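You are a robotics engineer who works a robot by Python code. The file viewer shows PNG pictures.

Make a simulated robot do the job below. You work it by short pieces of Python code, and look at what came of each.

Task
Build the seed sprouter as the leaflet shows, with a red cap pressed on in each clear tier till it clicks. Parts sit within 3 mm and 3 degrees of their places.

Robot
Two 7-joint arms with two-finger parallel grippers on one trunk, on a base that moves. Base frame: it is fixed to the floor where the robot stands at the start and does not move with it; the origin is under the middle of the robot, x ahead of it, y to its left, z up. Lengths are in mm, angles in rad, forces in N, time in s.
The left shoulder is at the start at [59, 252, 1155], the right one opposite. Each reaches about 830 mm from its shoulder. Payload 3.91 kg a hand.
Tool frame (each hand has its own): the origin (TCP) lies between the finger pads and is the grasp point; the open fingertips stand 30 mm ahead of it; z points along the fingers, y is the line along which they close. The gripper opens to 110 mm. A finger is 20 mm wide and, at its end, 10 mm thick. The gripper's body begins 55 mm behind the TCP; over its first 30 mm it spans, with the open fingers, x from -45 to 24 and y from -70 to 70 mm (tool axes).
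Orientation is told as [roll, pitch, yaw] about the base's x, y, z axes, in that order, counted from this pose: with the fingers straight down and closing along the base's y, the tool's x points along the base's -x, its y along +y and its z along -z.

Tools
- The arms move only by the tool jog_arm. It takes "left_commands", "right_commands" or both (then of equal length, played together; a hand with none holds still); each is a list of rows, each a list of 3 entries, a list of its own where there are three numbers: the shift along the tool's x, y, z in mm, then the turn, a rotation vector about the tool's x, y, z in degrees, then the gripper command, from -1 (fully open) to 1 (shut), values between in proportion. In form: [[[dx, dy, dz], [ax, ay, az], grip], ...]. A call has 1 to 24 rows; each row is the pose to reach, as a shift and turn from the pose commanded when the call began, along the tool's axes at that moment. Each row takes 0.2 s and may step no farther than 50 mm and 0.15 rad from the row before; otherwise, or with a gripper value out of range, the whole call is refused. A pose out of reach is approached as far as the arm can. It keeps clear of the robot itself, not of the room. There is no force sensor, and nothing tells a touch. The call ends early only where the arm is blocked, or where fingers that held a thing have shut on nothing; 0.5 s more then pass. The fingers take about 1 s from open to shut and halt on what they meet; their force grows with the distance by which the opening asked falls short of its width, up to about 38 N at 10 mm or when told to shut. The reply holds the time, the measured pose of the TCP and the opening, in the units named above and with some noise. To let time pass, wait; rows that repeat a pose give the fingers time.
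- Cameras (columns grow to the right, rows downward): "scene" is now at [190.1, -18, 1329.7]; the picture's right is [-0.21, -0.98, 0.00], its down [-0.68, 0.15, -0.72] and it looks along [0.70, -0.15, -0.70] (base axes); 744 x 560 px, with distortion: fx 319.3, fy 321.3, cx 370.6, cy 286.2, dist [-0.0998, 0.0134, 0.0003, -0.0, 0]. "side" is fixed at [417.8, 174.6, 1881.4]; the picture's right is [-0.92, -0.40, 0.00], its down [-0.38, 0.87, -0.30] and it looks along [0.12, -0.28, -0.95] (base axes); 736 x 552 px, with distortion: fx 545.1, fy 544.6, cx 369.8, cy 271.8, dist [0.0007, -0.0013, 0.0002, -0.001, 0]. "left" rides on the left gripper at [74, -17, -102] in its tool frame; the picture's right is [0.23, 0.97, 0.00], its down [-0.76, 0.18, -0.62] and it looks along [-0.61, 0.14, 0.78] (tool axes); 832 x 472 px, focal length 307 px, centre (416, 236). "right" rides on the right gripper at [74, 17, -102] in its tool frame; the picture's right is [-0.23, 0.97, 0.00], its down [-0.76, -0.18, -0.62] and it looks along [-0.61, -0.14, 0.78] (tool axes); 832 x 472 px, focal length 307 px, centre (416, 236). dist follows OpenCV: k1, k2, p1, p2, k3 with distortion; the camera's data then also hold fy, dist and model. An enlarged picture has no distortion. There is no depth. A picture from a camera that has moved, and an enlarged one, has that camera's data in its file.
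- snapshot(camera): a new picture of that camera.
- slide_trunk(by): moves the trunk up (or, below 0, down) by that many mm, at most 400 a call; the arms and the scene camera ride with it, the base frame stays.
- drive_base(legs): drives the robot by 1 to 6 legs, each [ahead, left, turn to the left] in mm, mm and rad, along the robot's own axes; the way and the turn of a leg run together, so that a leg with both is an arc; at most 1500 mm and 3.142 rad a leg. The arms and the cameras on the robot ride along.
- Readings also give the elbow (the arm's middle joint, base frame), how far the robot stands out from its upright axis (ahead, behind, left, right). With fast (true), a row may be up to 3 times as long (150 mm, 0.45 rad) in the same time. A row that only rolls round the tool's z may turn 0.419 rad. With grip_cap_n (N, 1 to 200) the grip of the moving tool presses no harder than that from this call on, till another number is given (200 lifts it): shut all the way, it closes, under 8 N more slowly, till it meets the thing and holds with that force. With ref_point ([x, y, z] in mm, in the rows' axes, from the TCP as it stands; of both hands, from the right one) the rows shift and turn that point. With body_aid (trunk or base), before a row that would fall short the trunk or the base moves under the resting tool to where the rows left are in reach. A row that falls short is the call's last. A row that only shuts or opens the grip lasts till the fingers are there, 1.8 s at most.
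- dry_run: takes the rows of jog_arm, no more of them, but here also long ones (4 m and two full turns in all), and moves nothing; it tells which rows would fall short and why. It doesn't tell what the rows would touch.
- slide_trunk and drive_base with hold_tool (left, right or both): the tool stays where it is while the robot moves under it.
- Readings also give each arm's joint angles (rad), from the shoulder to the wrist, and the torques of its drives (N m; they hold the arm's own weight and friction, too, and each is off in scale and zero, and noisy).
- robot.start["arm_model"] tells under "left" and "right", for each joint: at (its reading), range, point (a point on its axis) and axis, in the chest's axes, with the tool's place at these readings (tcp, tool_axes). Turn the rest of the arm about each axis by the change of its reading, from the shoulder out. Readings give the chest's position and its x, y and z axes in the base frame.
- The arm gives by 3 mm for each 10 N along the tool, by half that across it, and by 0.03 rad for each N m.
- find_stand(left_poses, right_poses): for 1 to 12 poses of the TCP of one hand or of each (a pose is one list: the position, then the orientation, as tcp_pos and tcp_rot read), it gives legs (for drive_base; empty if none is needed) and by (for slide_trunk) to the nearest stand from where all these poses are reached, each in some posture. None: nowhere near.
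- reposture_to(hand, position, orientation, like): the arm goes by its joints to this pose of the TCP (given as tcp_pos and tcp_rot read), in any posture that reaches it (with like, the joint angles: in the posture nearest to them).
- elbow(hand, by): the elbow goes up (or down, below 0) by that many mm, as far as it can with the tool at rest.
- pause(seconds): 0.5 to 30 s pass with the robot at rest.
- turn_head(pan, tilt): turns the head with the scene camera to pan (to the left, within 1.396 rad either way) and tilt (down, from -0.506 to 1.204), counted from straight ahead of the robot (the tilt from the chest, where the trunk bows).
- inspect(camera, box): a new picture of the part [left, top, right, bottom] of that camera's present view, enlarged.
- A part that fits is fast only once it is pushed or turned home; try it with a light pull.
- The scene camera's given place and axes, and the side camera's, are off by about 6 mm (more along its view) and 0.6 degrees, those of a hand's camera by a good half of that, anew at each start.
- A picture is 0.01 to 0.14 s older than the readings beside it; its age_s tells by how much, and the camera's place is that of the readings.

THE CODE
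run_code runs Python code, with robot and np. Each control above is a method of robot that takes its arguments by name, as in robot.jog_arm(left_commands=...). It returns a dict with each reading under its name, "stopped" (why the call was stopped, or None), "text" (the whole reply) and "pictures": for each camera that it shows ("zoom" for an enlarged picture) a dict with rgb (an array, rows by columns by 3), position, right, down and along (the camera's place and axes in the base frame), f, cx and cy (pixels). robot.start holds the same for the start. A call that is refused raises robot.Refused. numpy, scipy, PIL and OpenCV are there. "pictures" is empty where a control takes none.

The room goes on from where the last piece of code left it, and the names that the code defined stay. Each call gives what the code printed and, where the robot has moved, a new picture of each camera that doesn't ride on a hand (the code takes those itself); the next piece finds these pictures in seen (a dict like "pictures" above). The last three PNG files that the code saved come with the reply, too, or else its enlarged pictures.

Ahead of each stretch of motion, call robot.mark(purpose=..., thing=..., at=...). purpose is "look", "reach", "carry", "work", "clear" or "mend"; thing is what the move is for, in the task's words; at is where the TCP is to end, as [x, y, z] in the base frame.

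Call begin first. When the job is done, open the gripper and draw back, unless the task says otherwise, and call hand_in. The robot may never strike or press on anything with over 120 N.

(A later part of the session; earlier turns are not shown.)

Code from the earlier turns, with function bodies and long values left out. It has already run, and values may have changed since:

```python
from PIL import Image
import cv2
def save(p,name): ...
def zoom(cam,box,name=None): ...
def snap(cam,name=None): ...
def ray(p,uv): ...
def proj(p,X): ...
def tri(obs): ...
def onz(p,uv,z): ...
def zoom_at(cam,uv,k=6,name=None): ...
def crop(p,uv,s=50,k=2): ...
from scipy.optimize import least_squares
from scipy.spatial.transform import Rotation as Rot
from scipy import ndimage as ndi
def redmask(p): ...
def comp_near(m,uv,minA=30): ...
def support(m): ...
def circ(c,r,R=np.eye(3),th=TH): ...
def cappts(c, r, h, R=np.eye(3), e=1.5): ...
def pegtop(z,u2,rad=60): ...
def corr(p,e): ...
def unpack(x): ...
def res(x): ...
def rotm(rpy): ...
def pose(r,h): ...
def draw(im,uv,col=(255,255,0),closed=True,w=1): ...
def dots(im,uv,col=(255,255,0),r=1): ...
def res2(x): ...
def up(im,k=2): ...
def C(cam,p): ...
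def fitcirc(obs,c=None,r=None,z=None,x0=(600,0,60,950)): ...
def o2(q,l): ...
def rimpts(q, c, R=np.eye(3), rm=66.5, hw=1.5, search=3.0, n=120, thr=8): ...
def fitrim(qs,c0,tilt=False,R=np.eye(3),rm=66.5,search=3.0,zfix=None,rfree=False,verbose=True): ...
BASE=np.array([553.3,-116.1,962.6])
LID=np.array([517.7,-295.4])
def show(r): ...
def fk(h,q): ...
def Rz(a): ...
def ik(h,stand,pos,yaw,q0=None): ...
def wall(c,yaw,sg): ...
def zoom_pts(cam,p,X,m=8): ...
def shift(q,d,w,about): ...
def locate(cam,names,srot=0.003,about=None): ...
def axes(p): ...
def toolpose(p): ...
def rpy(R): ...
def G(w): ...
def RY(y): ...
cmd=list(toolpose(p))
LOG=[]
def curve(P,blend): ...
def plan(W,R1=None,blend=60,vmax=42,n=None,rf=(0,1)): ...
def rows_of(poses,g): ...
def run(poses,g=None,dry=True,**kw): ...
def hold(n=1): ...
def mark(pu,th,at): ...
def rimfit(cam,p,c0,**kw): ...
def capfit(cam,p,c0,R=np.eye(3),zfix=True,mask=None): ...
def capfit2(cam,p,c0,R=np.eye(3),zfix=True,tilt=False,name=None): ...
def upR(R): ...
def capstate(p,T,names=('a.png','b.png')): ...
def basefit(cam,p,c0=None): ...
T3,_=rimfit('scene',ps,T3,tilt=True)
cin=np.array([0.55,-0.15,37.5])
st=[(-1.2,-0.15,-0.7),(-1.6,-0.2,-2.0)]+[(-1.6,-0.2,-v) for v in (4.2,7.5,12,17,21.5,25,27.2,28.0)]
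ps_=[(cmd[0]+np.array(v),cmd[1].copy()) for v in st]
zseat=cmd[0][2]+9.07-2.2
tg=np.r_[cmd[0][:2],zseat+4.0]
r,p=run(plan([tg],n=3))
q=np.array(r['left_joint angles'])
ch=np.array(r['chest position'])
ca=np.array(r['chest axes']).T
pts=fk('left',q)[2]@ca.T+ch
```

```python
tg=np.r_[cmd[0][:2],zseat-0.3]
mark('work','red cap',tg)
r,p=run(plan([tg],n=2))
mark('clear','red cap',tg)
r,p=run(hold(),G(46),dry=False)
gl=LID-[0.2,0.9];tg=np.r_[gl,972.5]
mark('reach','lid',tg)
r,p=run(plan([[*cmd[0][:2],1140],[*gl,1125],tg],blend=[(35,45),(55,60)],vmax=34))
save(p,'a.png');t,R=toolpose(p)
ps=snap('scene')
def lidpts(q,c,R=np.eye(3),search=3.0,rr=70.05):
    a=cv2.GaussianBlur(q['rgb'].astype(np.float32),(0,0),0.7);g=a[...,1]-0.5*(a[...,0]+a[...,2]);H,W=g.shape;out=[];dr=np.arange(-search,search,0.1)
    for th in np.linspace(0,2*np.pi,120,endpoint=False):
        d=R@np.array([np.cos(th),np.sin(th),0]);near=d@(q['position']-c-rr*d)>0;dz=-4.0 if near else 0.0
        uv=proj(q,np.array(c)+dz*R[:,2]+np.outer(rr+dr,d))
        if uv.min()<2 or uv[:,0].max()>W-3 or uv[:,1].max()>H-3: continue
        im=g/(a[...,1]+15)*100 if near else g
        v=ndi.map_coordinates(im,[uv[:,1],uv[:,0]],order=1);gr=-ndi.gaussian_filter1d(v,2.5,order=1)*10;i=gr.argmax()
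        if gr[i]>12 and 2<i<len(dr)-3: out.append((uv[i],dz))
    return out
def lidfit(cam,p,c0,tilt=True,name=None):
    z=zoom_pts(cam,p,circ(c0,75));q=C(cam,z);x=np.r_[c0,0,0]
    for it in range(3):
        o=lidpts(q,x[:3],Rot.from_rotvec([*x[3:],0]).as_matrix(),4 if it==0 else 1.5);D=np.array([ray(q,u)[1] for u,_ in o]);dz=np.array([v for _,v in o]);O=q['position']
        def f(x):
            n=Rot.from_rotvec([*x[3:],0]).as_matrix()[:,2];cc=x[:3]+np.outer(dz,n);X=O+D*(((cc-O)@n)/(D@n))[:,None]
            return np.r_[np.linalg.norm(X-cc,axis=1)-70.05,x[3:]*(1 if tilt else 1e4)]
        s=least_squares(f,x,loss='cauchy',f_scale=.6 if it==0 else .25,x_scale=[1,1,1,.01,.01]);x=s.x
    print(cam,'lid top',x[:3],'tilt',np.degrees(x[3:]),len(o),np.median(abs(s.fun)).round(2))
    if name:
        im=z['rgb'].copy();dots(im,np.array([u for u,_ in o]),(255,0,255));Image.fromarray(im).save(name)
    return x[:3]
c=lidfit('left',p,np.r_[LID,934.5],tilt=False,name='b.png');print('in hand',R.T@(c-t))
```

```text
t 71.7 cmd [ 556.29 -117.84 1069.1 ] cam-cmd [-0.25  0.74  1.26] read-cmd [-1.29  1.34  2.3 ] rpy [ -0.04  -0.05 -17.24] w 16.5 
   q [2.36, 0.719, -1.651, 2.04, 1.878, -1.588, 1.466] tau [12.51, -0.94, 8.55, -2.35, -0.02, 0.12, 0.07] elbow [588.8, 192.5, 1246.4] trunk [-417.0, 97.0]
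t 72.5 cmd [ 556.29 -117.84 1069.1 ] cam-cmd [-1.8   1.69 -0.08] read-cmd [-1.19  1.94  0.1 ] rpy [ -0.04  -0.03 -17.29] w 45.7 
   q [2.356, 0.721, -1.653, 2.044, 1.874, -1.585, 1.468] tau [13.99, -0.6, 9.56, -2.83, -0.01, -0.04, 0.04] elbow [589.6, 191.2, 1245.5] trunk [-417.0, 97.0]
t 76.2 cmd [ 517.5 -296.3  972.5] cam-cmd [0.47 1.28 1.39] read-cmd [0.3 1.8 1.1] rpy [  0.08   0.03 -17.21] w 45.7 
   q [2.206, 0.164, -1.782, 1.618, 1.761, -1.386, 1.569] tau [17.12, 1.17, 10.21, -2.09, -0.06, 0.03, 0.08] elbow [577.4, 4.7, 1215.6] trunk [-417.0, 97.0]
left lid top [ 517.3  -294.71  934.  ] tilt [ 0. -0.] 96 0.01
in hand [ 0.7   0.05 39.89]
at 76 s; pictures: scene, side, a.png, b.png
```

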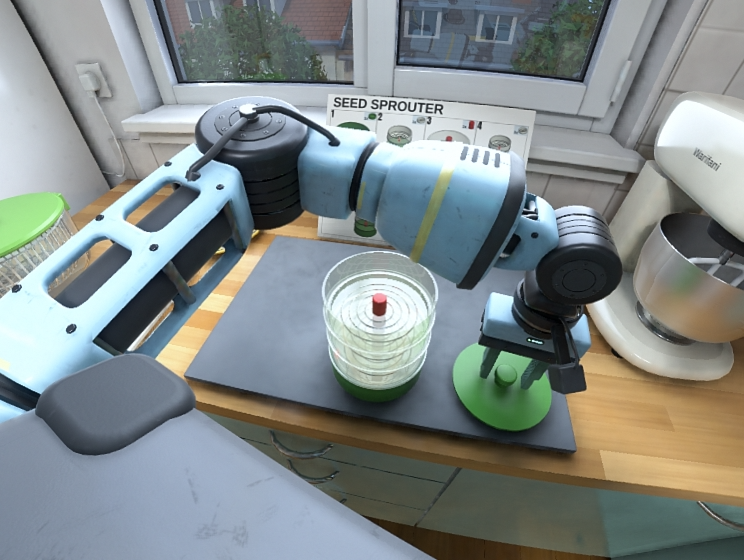

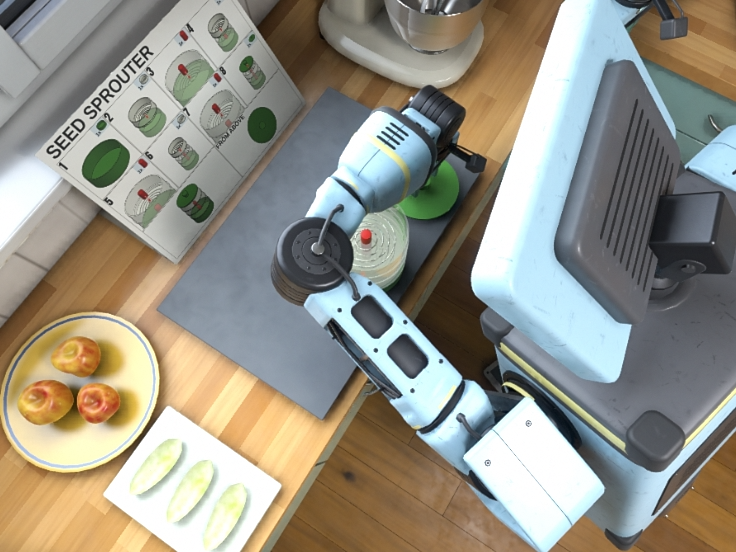

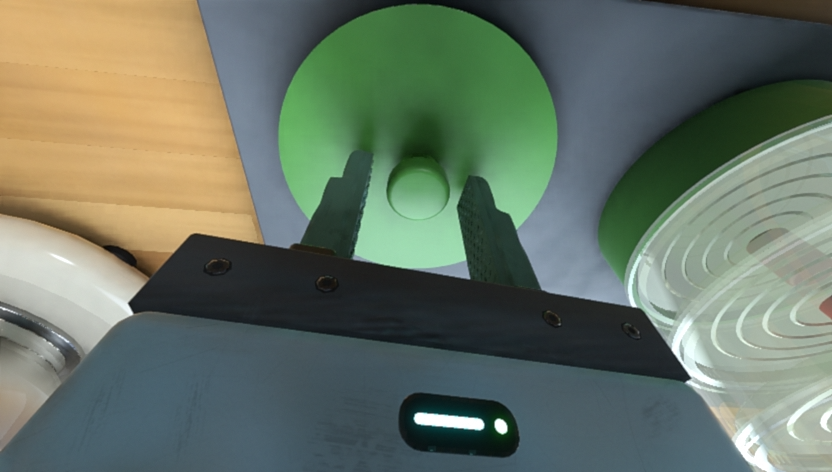

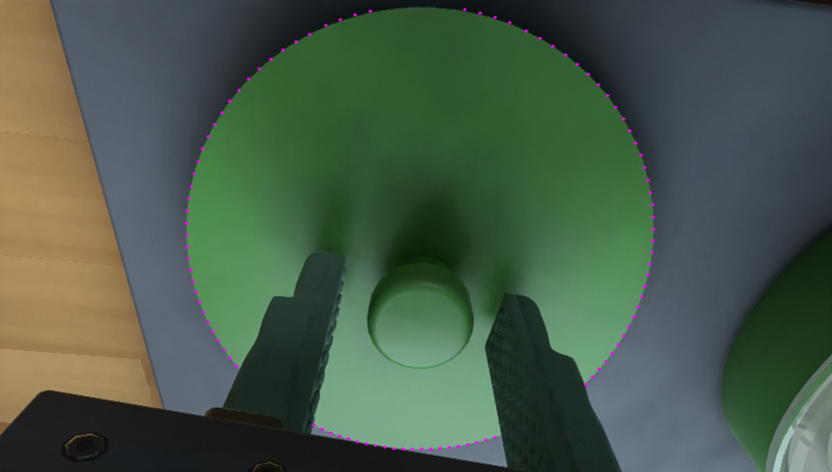

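```python
T3,_=rimfit('scene',ps,T3,tilt=True);basefit('scene',ps)
r,p=run(hold(),1.0,dry=False);assert 25<r['left_grip_width']<32
t,R=toolpose(p);c=lidfit('left',p,c);inl=R.T@(c-t);print('in hand',inl);assert np.linalg.norm(inl-[0.7,0,39.9])<2
tg=np.r_[T3[:2]+[0.0,-1.3],T3[2]+12+2.0]-cmd[1]@inl
mark('carry','lid',tg-[0,0,12])
r,p=run(plan([[*cmd[0][:2],1155],[*tg[:2],1155],tg],blend=[(50,50),(50,18)],vmax=35))
save(p,'a.png');t,R=toolpose(p)
c=lidfit('left',p,t+R@inl);print('in hand',R.T@(c-t))
ps=snap('scene');c2=lidfit('scene',ps,c,name='b.png');basefit('scene',ps);print(c2-T3)
```

```text
rim [ 558.31 -116.4  1075.96] r 66.5 tilt [-0.16  1.15] n [99] mad 0.19
base foot [ 555.6  -116.07] 50 0.06
t 76.8 cmd [ 517.5 -296.3  972.5] cam-cmd [0.38 1.25 1.5 ] read-cmd [0.3 1.8 1.2] rpy [  0.07   0.02 -17.22] w 28.2 
   q [2.206, 0.164, -1.782, 1.618, 1.761, -1.386, 1.569] tau [17.07, 0.95, 10.13, -2.29, -0.01, -0.05, 0.06] elbow [577.4, 4.7, 1215.6] trunk [-417.0, 97.0]
left lid top [ 517.31 -294.93  935.26] tilt [ 0.05 -0.05] 96 0.03
in hand [ 0.56 -0.11 38.74]
t 80.3 cmd [ 558.88 -117.77 1128.69] cam-cmd [ 1.17  2.43 -1.86] read-cmd [ 0.72  2.97 -0.29] rpy [ -0.02  -0.11 -17.2 ] w 28.2 
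   q [2.442, 0.703, -1.583, 1.958, 1.981, -1.691, 1.429] tau [14.52, -1.42, 9.71, -3.46, -0.06, 0.03, 0.08] elbow [580.1, 190.0, 1269.4] trunk [-417.0, 97.0]
left lid top [ 559.8  -115.35 1088.09] tilt [-0.06 -0.02] 98 0.01
in hand [ 0.31 -0.07 38.75]
scene lid top [ 559.29 -114.72 1090.56] tilt [-0.03  0.04] 107 0.01
base foot [ 555.65 -115.97] 50 0.04
[ 0.98  1.68 14.6 ]
at 80 s; pictures: scene, side, a.png, b.png
```

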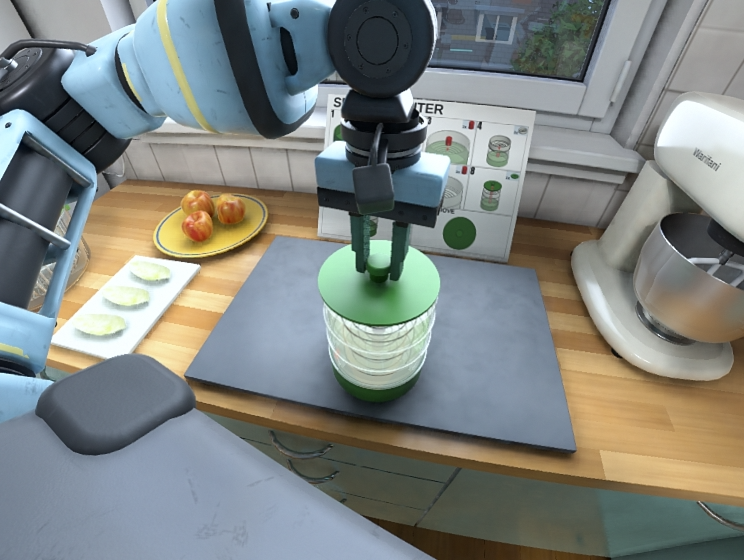

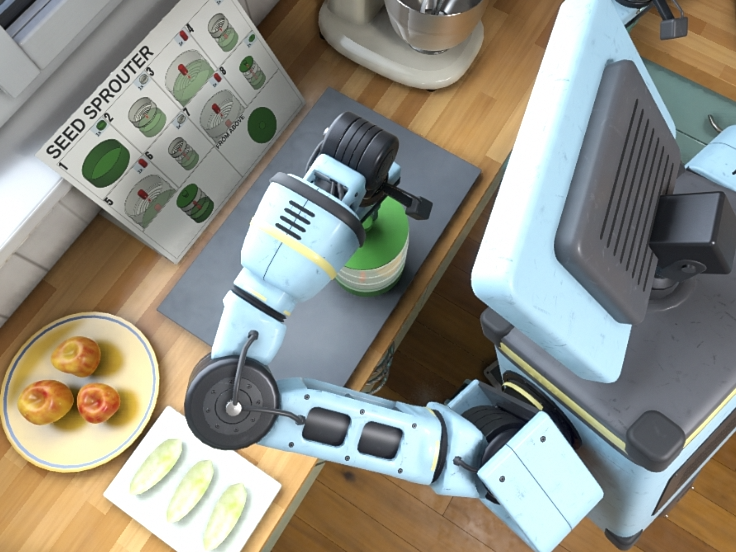

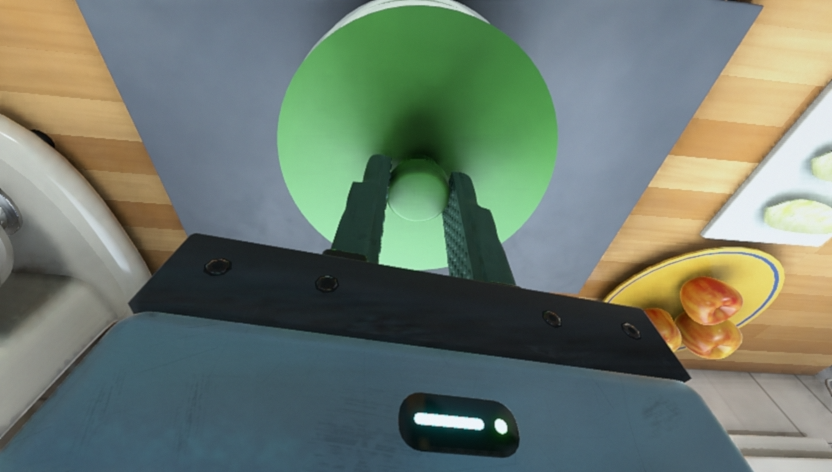

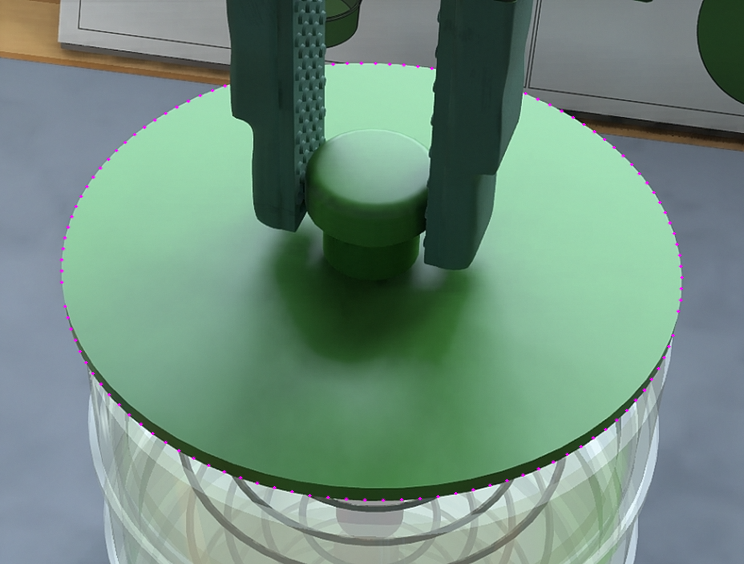

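```python
def flangefit(cam,p,c0,name=None,span=1.5):
    z=zoom_pts(cam,p,circ(c0,75));q=C(cam,z);c=np.array(c0,float);a0=np.arctan2(*(q['position']-c)[[1,0]])
    for it in range(3):
        o=rimpts(q,c,rm=69,hw=1.0,search=3 if it==0 else 1.2,n=180);X=np.array([onz(q,u,c[2]) for u in o])
        k=np.abs(np.angle(np.exp(1j*(np.arctan2(X[:,1]-c[1],X[:,0]-c[0])-a0))))<span;X=X[k];o=np.array(o)[k]
        s=least_squares(lambda x:np.linalg.norm(X[:,:2]-x,axis=1)-69,c[:2],loss='cauchy',f_scale=.3);c[:2]=s.x
    print(cam,'flange',c,len(X),np.median(abs(s.fun)).round(2))
    if name: im=z['rgb'].copy();dots(im,o,(255,0,255));Image.fromarray(im).save(name)
    return c
for zz,nm in((966.6,None),(1004.65,None),(1042.7,'a.png')): F3=flangefit('scene',ps,[555.8,-116.4,zz],nm)
pd=snap('side')
for zz,nm in((966.6,None),(1004.65,None),(1042.7,'b.png')): flangefit('side',pd,[555.8,-116.4,zz],nm)
save(zoom_pts('scene',ps,np.vstack([circ(c2,75),circ(BASE-[0,0,40],70)])),'c.png')
```

```text
scene flange [ 555.93 -116.15  966.6 ] 75 0.08
scene flange [ 555.92 -116.71 1004.65] 85 0.0
scene flange [ 555.78 -116.47 1042.7 ] 86 0.0
side flange [ 555.79 -115.45  966.6 ] 72 0.2
side flange [ 556.09 -117.19 1004.65] 73 0.01
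side flange [ 556.06 -116.88 1042.7 ] 61 0.0
at 80 s; pictures: a.png, b.png, c.png
```

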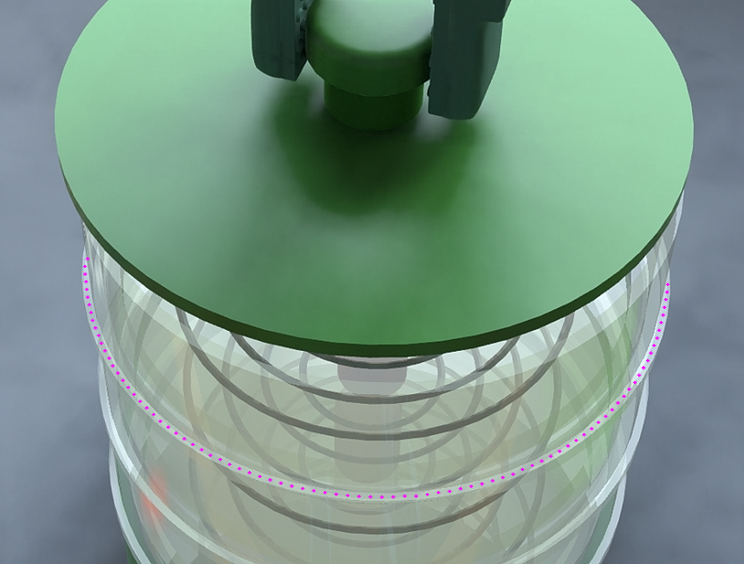

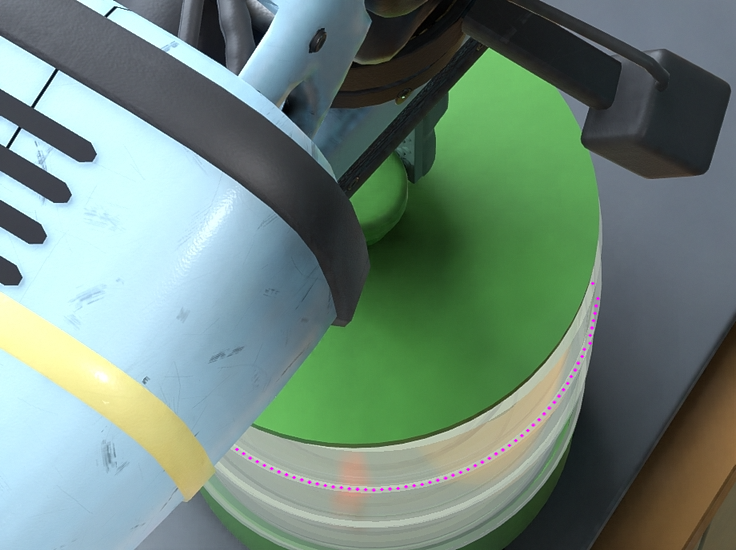

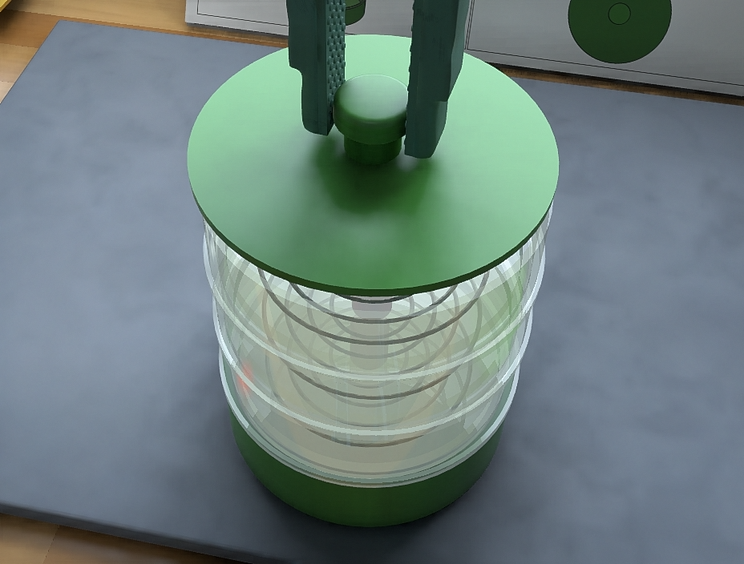

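```python
T3=np.array([555.8,-116.5,1076.68])
tg=cmd[0]+np.r_[T3[:2]-c2[:2]+[-0.2,0],-0.5]
mark('carry','lid',tg)
r,p=run(plan([tg],n=2))
t,R=toolpose(p);c=lidfit('left',p,t+R@inl);print('in hand',R.T@(c-t))
ps=snap('scene');c2=lidfit('scene',ps,T3+[0,0,13.5],name='b.png');F3=flangefit('scene',ps,F3);print(c2-T3)
```

```text
t 81.0 cmd [ 555.19 -119.55 1128.19] cam-cmd [-1.34  1.67 -0.83] read-cmd [1.71 2.55 0.71] rpy [ -0.04  -0.06 -17.23] w 28.2 
   q [2.442, 0.696, -1.58, 1.965, 1.984, -1.688, 1.445] tau [14.56, -1.6, 9.67, -3.65, 0.05, -0.03, 0.06] elbow [580.9, 187.8, 1269.5] trunk [-417.0, 97.0]
left lid top [ 553.46 -117.9  1088.6 ] tilt [-0.06 -0.05] 97 0.01
in hand [ 0.41 -0.11 38.76]
scene lid top [ 554.96 -117.01 1089.92] tilt [-0.07  0.09] 107 0.01
scene flange [ 555.76 -116.56 1042.7 ] 86 0.0
[-0.84 -0.51 13.24]
at 81 s; pictures: scene, side, b.png
```

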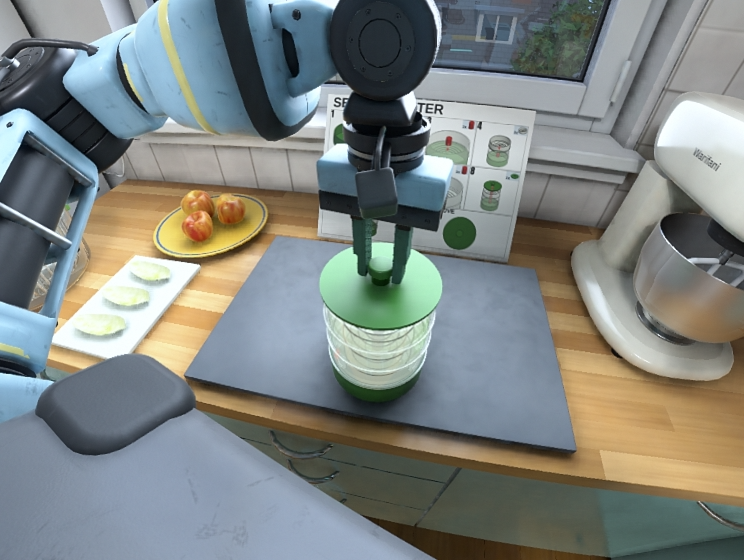

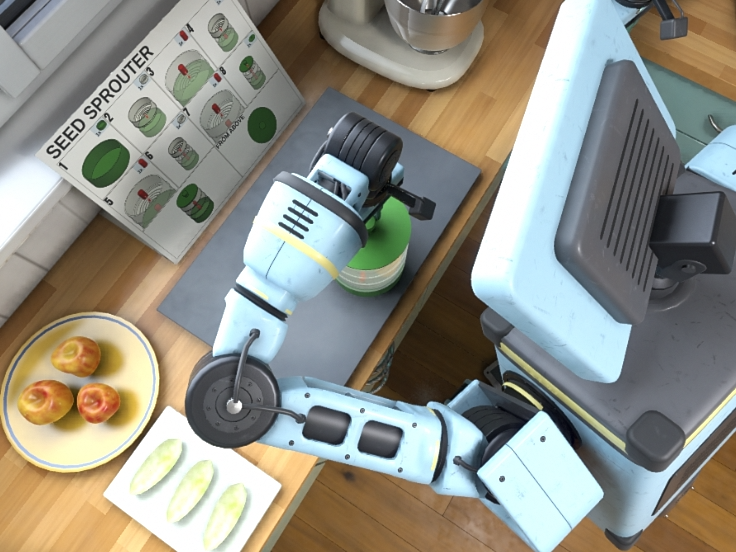

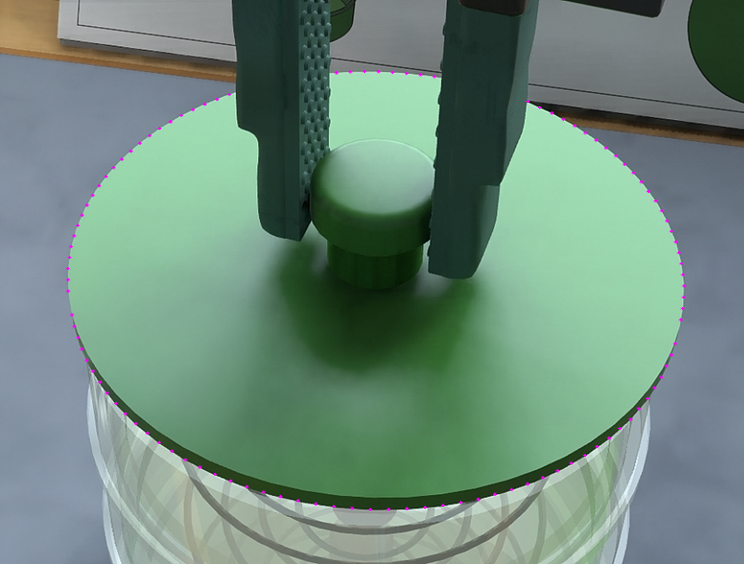

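```python
tg=cmd[0]+[0.45,0.3,-12.7]
mark('carry','lid',tg)
r,p=run(plan([cmd[0]+[0.45,0.3,-1],tg],blend=0.5,n=6))
t,R=toolpose(p);c=lidfit('left',p,t+R@inl);print('in hand',R.T@(c-t))
ps=snap('scene');c2=lidfit('scene',ps,T3+[0,0,4.5]);F3=flangefit('scene',ps,F3);print(c2-T3)
save(zoom_pts('scene',ps,np.vstack([circ(c2,75),circ(BASE-[0,0,40],70)])),'c.png')
```

```text
t 82.4 cmd [ 555.64 -119.25 1115.49] cam-cmd [1.47 1.53 3.14] read-cmd [-0.34  1.95  3.31] rpy [ -0.03  -0.03 -17.28] w 28.2 
   q [2.426, 0.7, -1.587, 1.977, 1.965, -1.676, 1.447] tau [10.98, -1.76, 7.23, -2.54, 0.0, 0.05, 0.05] elbow [580.5, 187.5, 1267.5] trunk [-417.0, 97.0]
left lid top [ 556.72 -117.73 1079.88] tilt [-0.02 -0.01] 97 0.01
in hand [ 0.39 -0.11 38.75]
scene lid top [ 555.34 -117.27 1080.69] tilt [-0.03  0.04] 107 0.01
scene flange [ 555.57 -116.53 1042.7 ] 85 0.01
[-0.46 -0.77  4.01]
at 82 s; pictures: scene, side, c.png
```

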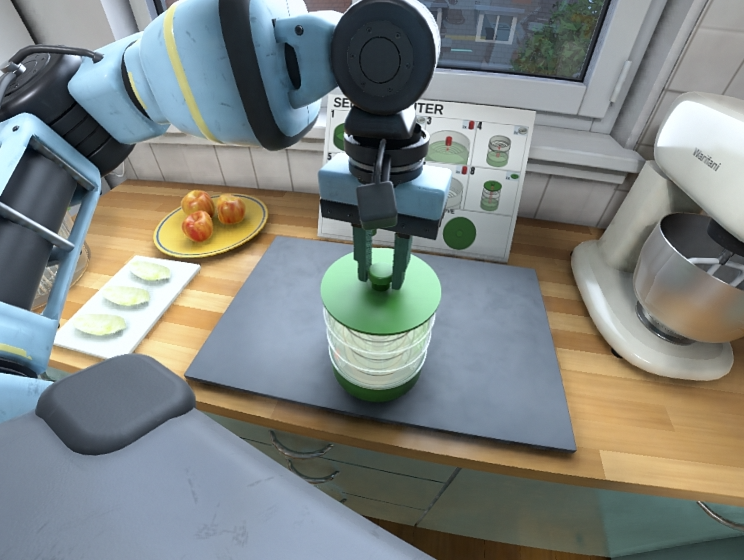

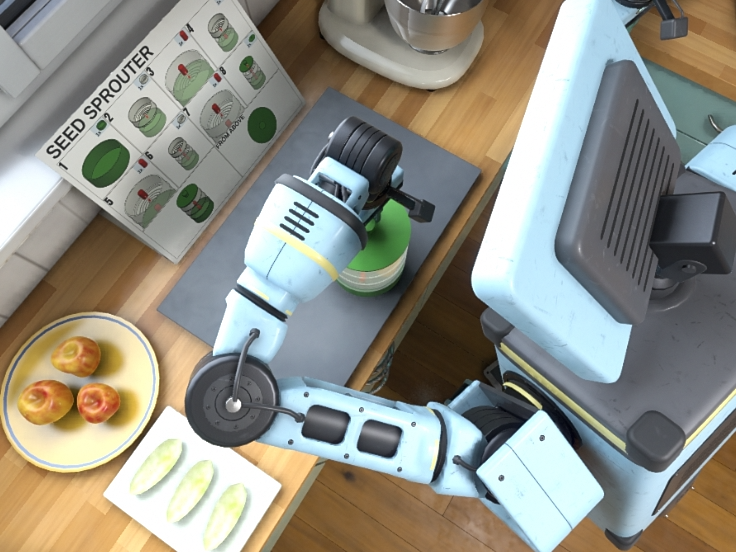

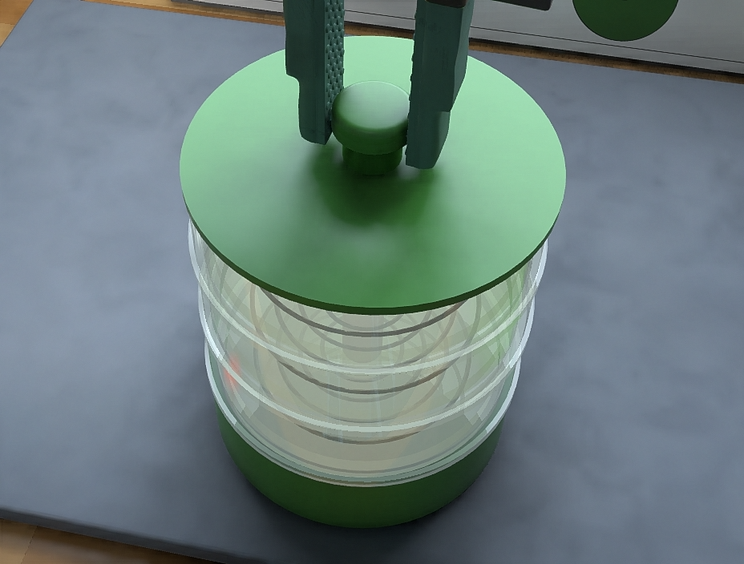

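```python
tg=np.array([560,70,1185.])
mark('clear','lid',tg)
r,p=run(hold(),G(50),dry=False)
r,p=run(plan([[*cmd[0][:2],1178],tg],blend=[(35,70)],vmax=38),-1.0)
ps=snap('scene');pd=snap('side')
c2=lidfit('scene',ps,T3+[0,0,4]);lidfit('side',pd,c2);basefit('scene',ps)
for zz in (966.6,1004.65,1042.7): flangefit('scene',ps,[555.8,-116.4,zz])
X=np.vstack([circ(c2+[0,0,25],75),circ(BASE-[0,0,40],72)])
save(zoom_pts('scene',ps,X),'a.png');save(p,'b.png');pr=snap('right','c.png')
```

```text
t 83.0 cmd [ 555.64 -119.25 1115.49] cam-cmd [-0.03  1.37  0.4 ] read-cmd [0.46 2.45 0.31] rpy [  0.08  -0.05 -17.23] w 50.2 
   q [2.421, 0.702, -1.59, 1.983, 1.96, -1.67, 1.45] tau [13.87, -0.65, 9.54, -3.13, -0.05, 0.03, 0.05] elbow [582.3, 187.6, 1263.5] trunk [-417.0, 97.0]
t 85.5 cmd [ 560.   70. 1185.] cam-cmd [0.34 0.97 0.17] read-cmd [-0.7  2.1  0.7] rpy [ -0.11  -0.08 -17.32] w 109.4 
   q [2.59, 1.215, -1.473, 2.121, 2.117, -1.988, 1.187] tau [8.44, -6.12, 7.63, -3.97, -0.05, -0.13, 0.1] elbow [510.6, 342.7, 1238.0] trunk [-417.0, 97.0]
scene lid top [ 555.39 -117.43 1080.75] tilt [-0.03  0.08] 120 0.0
side lid top [ 555.77 -117.9  1080.29] tilt [0.37 0.26] 120 0.0
base foot [ 555.7  -116.11] 50 0.05
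scene flange [ 555.93 -116.3   966.6 ] 73 0.1
scene flange [ 555.93 -116.87 1004.65] 85 0.0
scene flange [ 555.77 -116.63 1042.7 ] 85 0.01
at 85 s; pictures: scene, side, a.png, b.png, c.png
```

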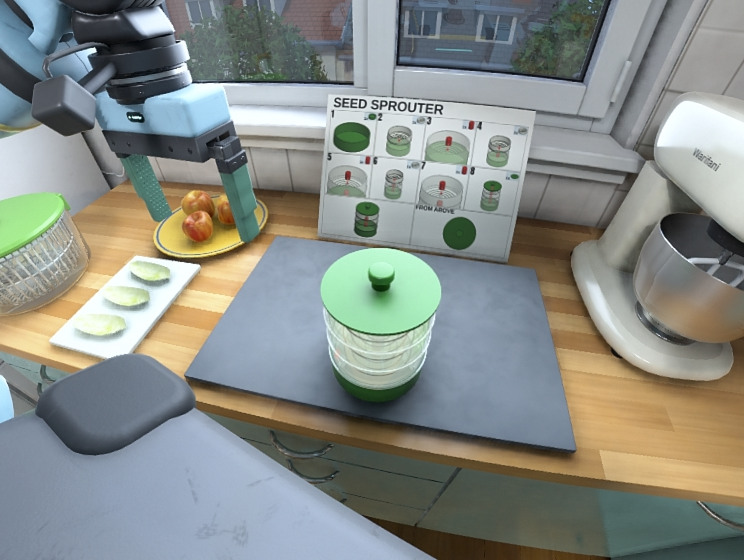

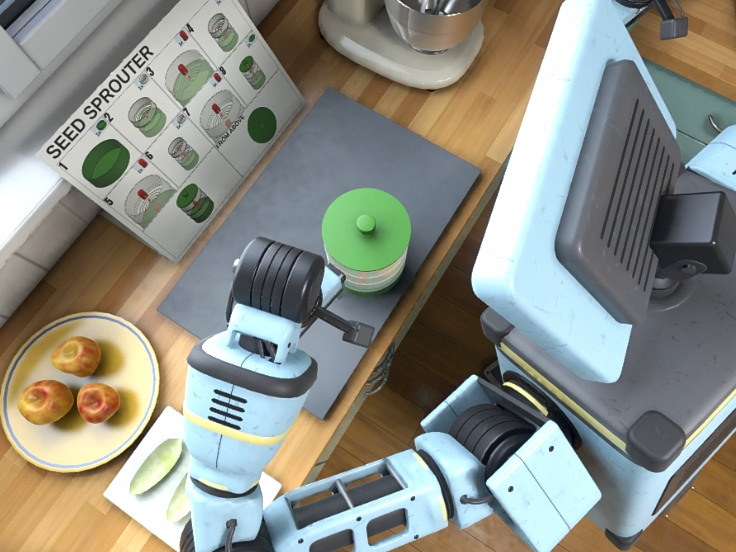

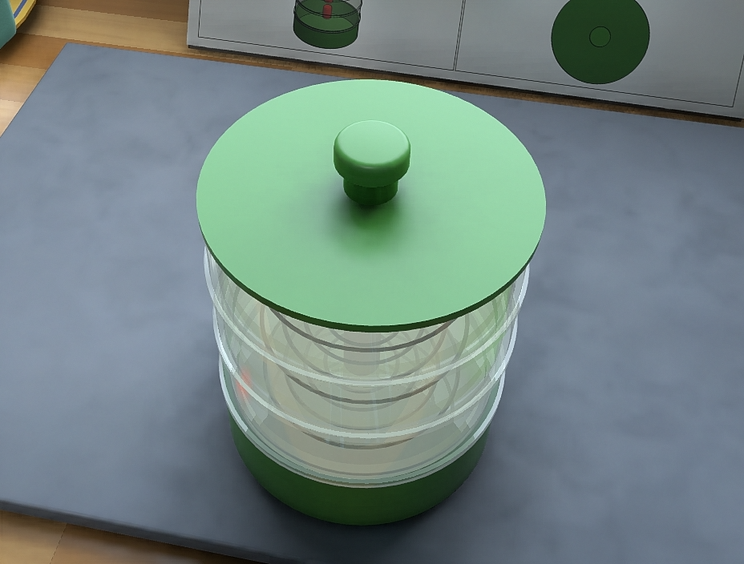

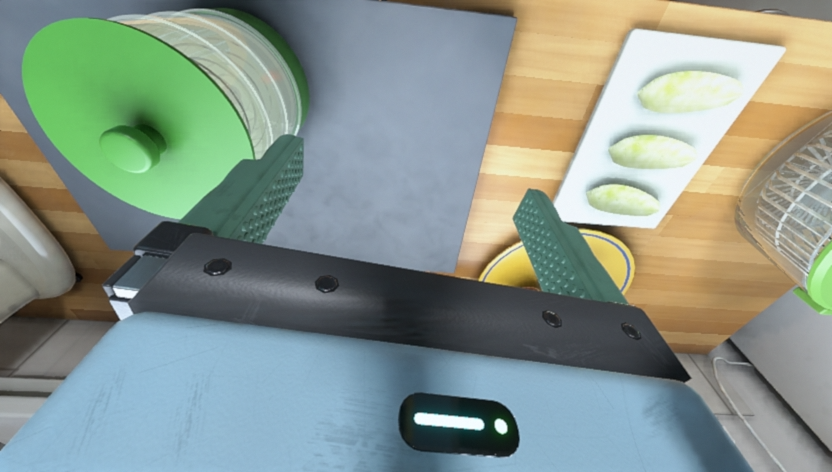

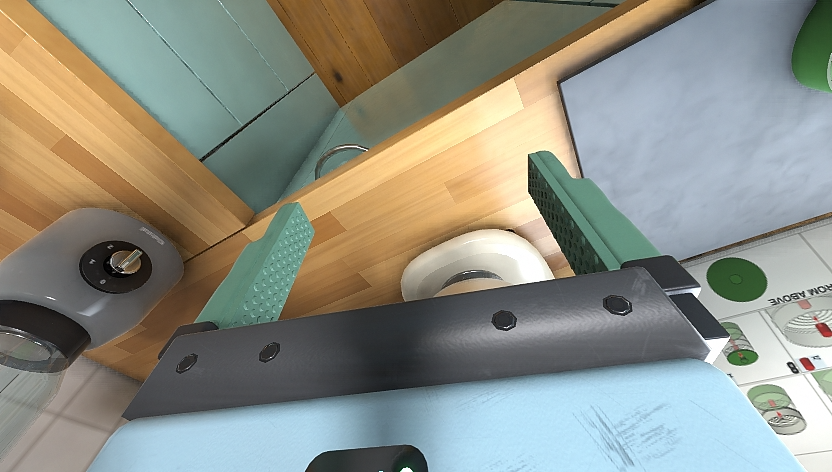

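Request:
hand_in()

```text
Handed in.
```

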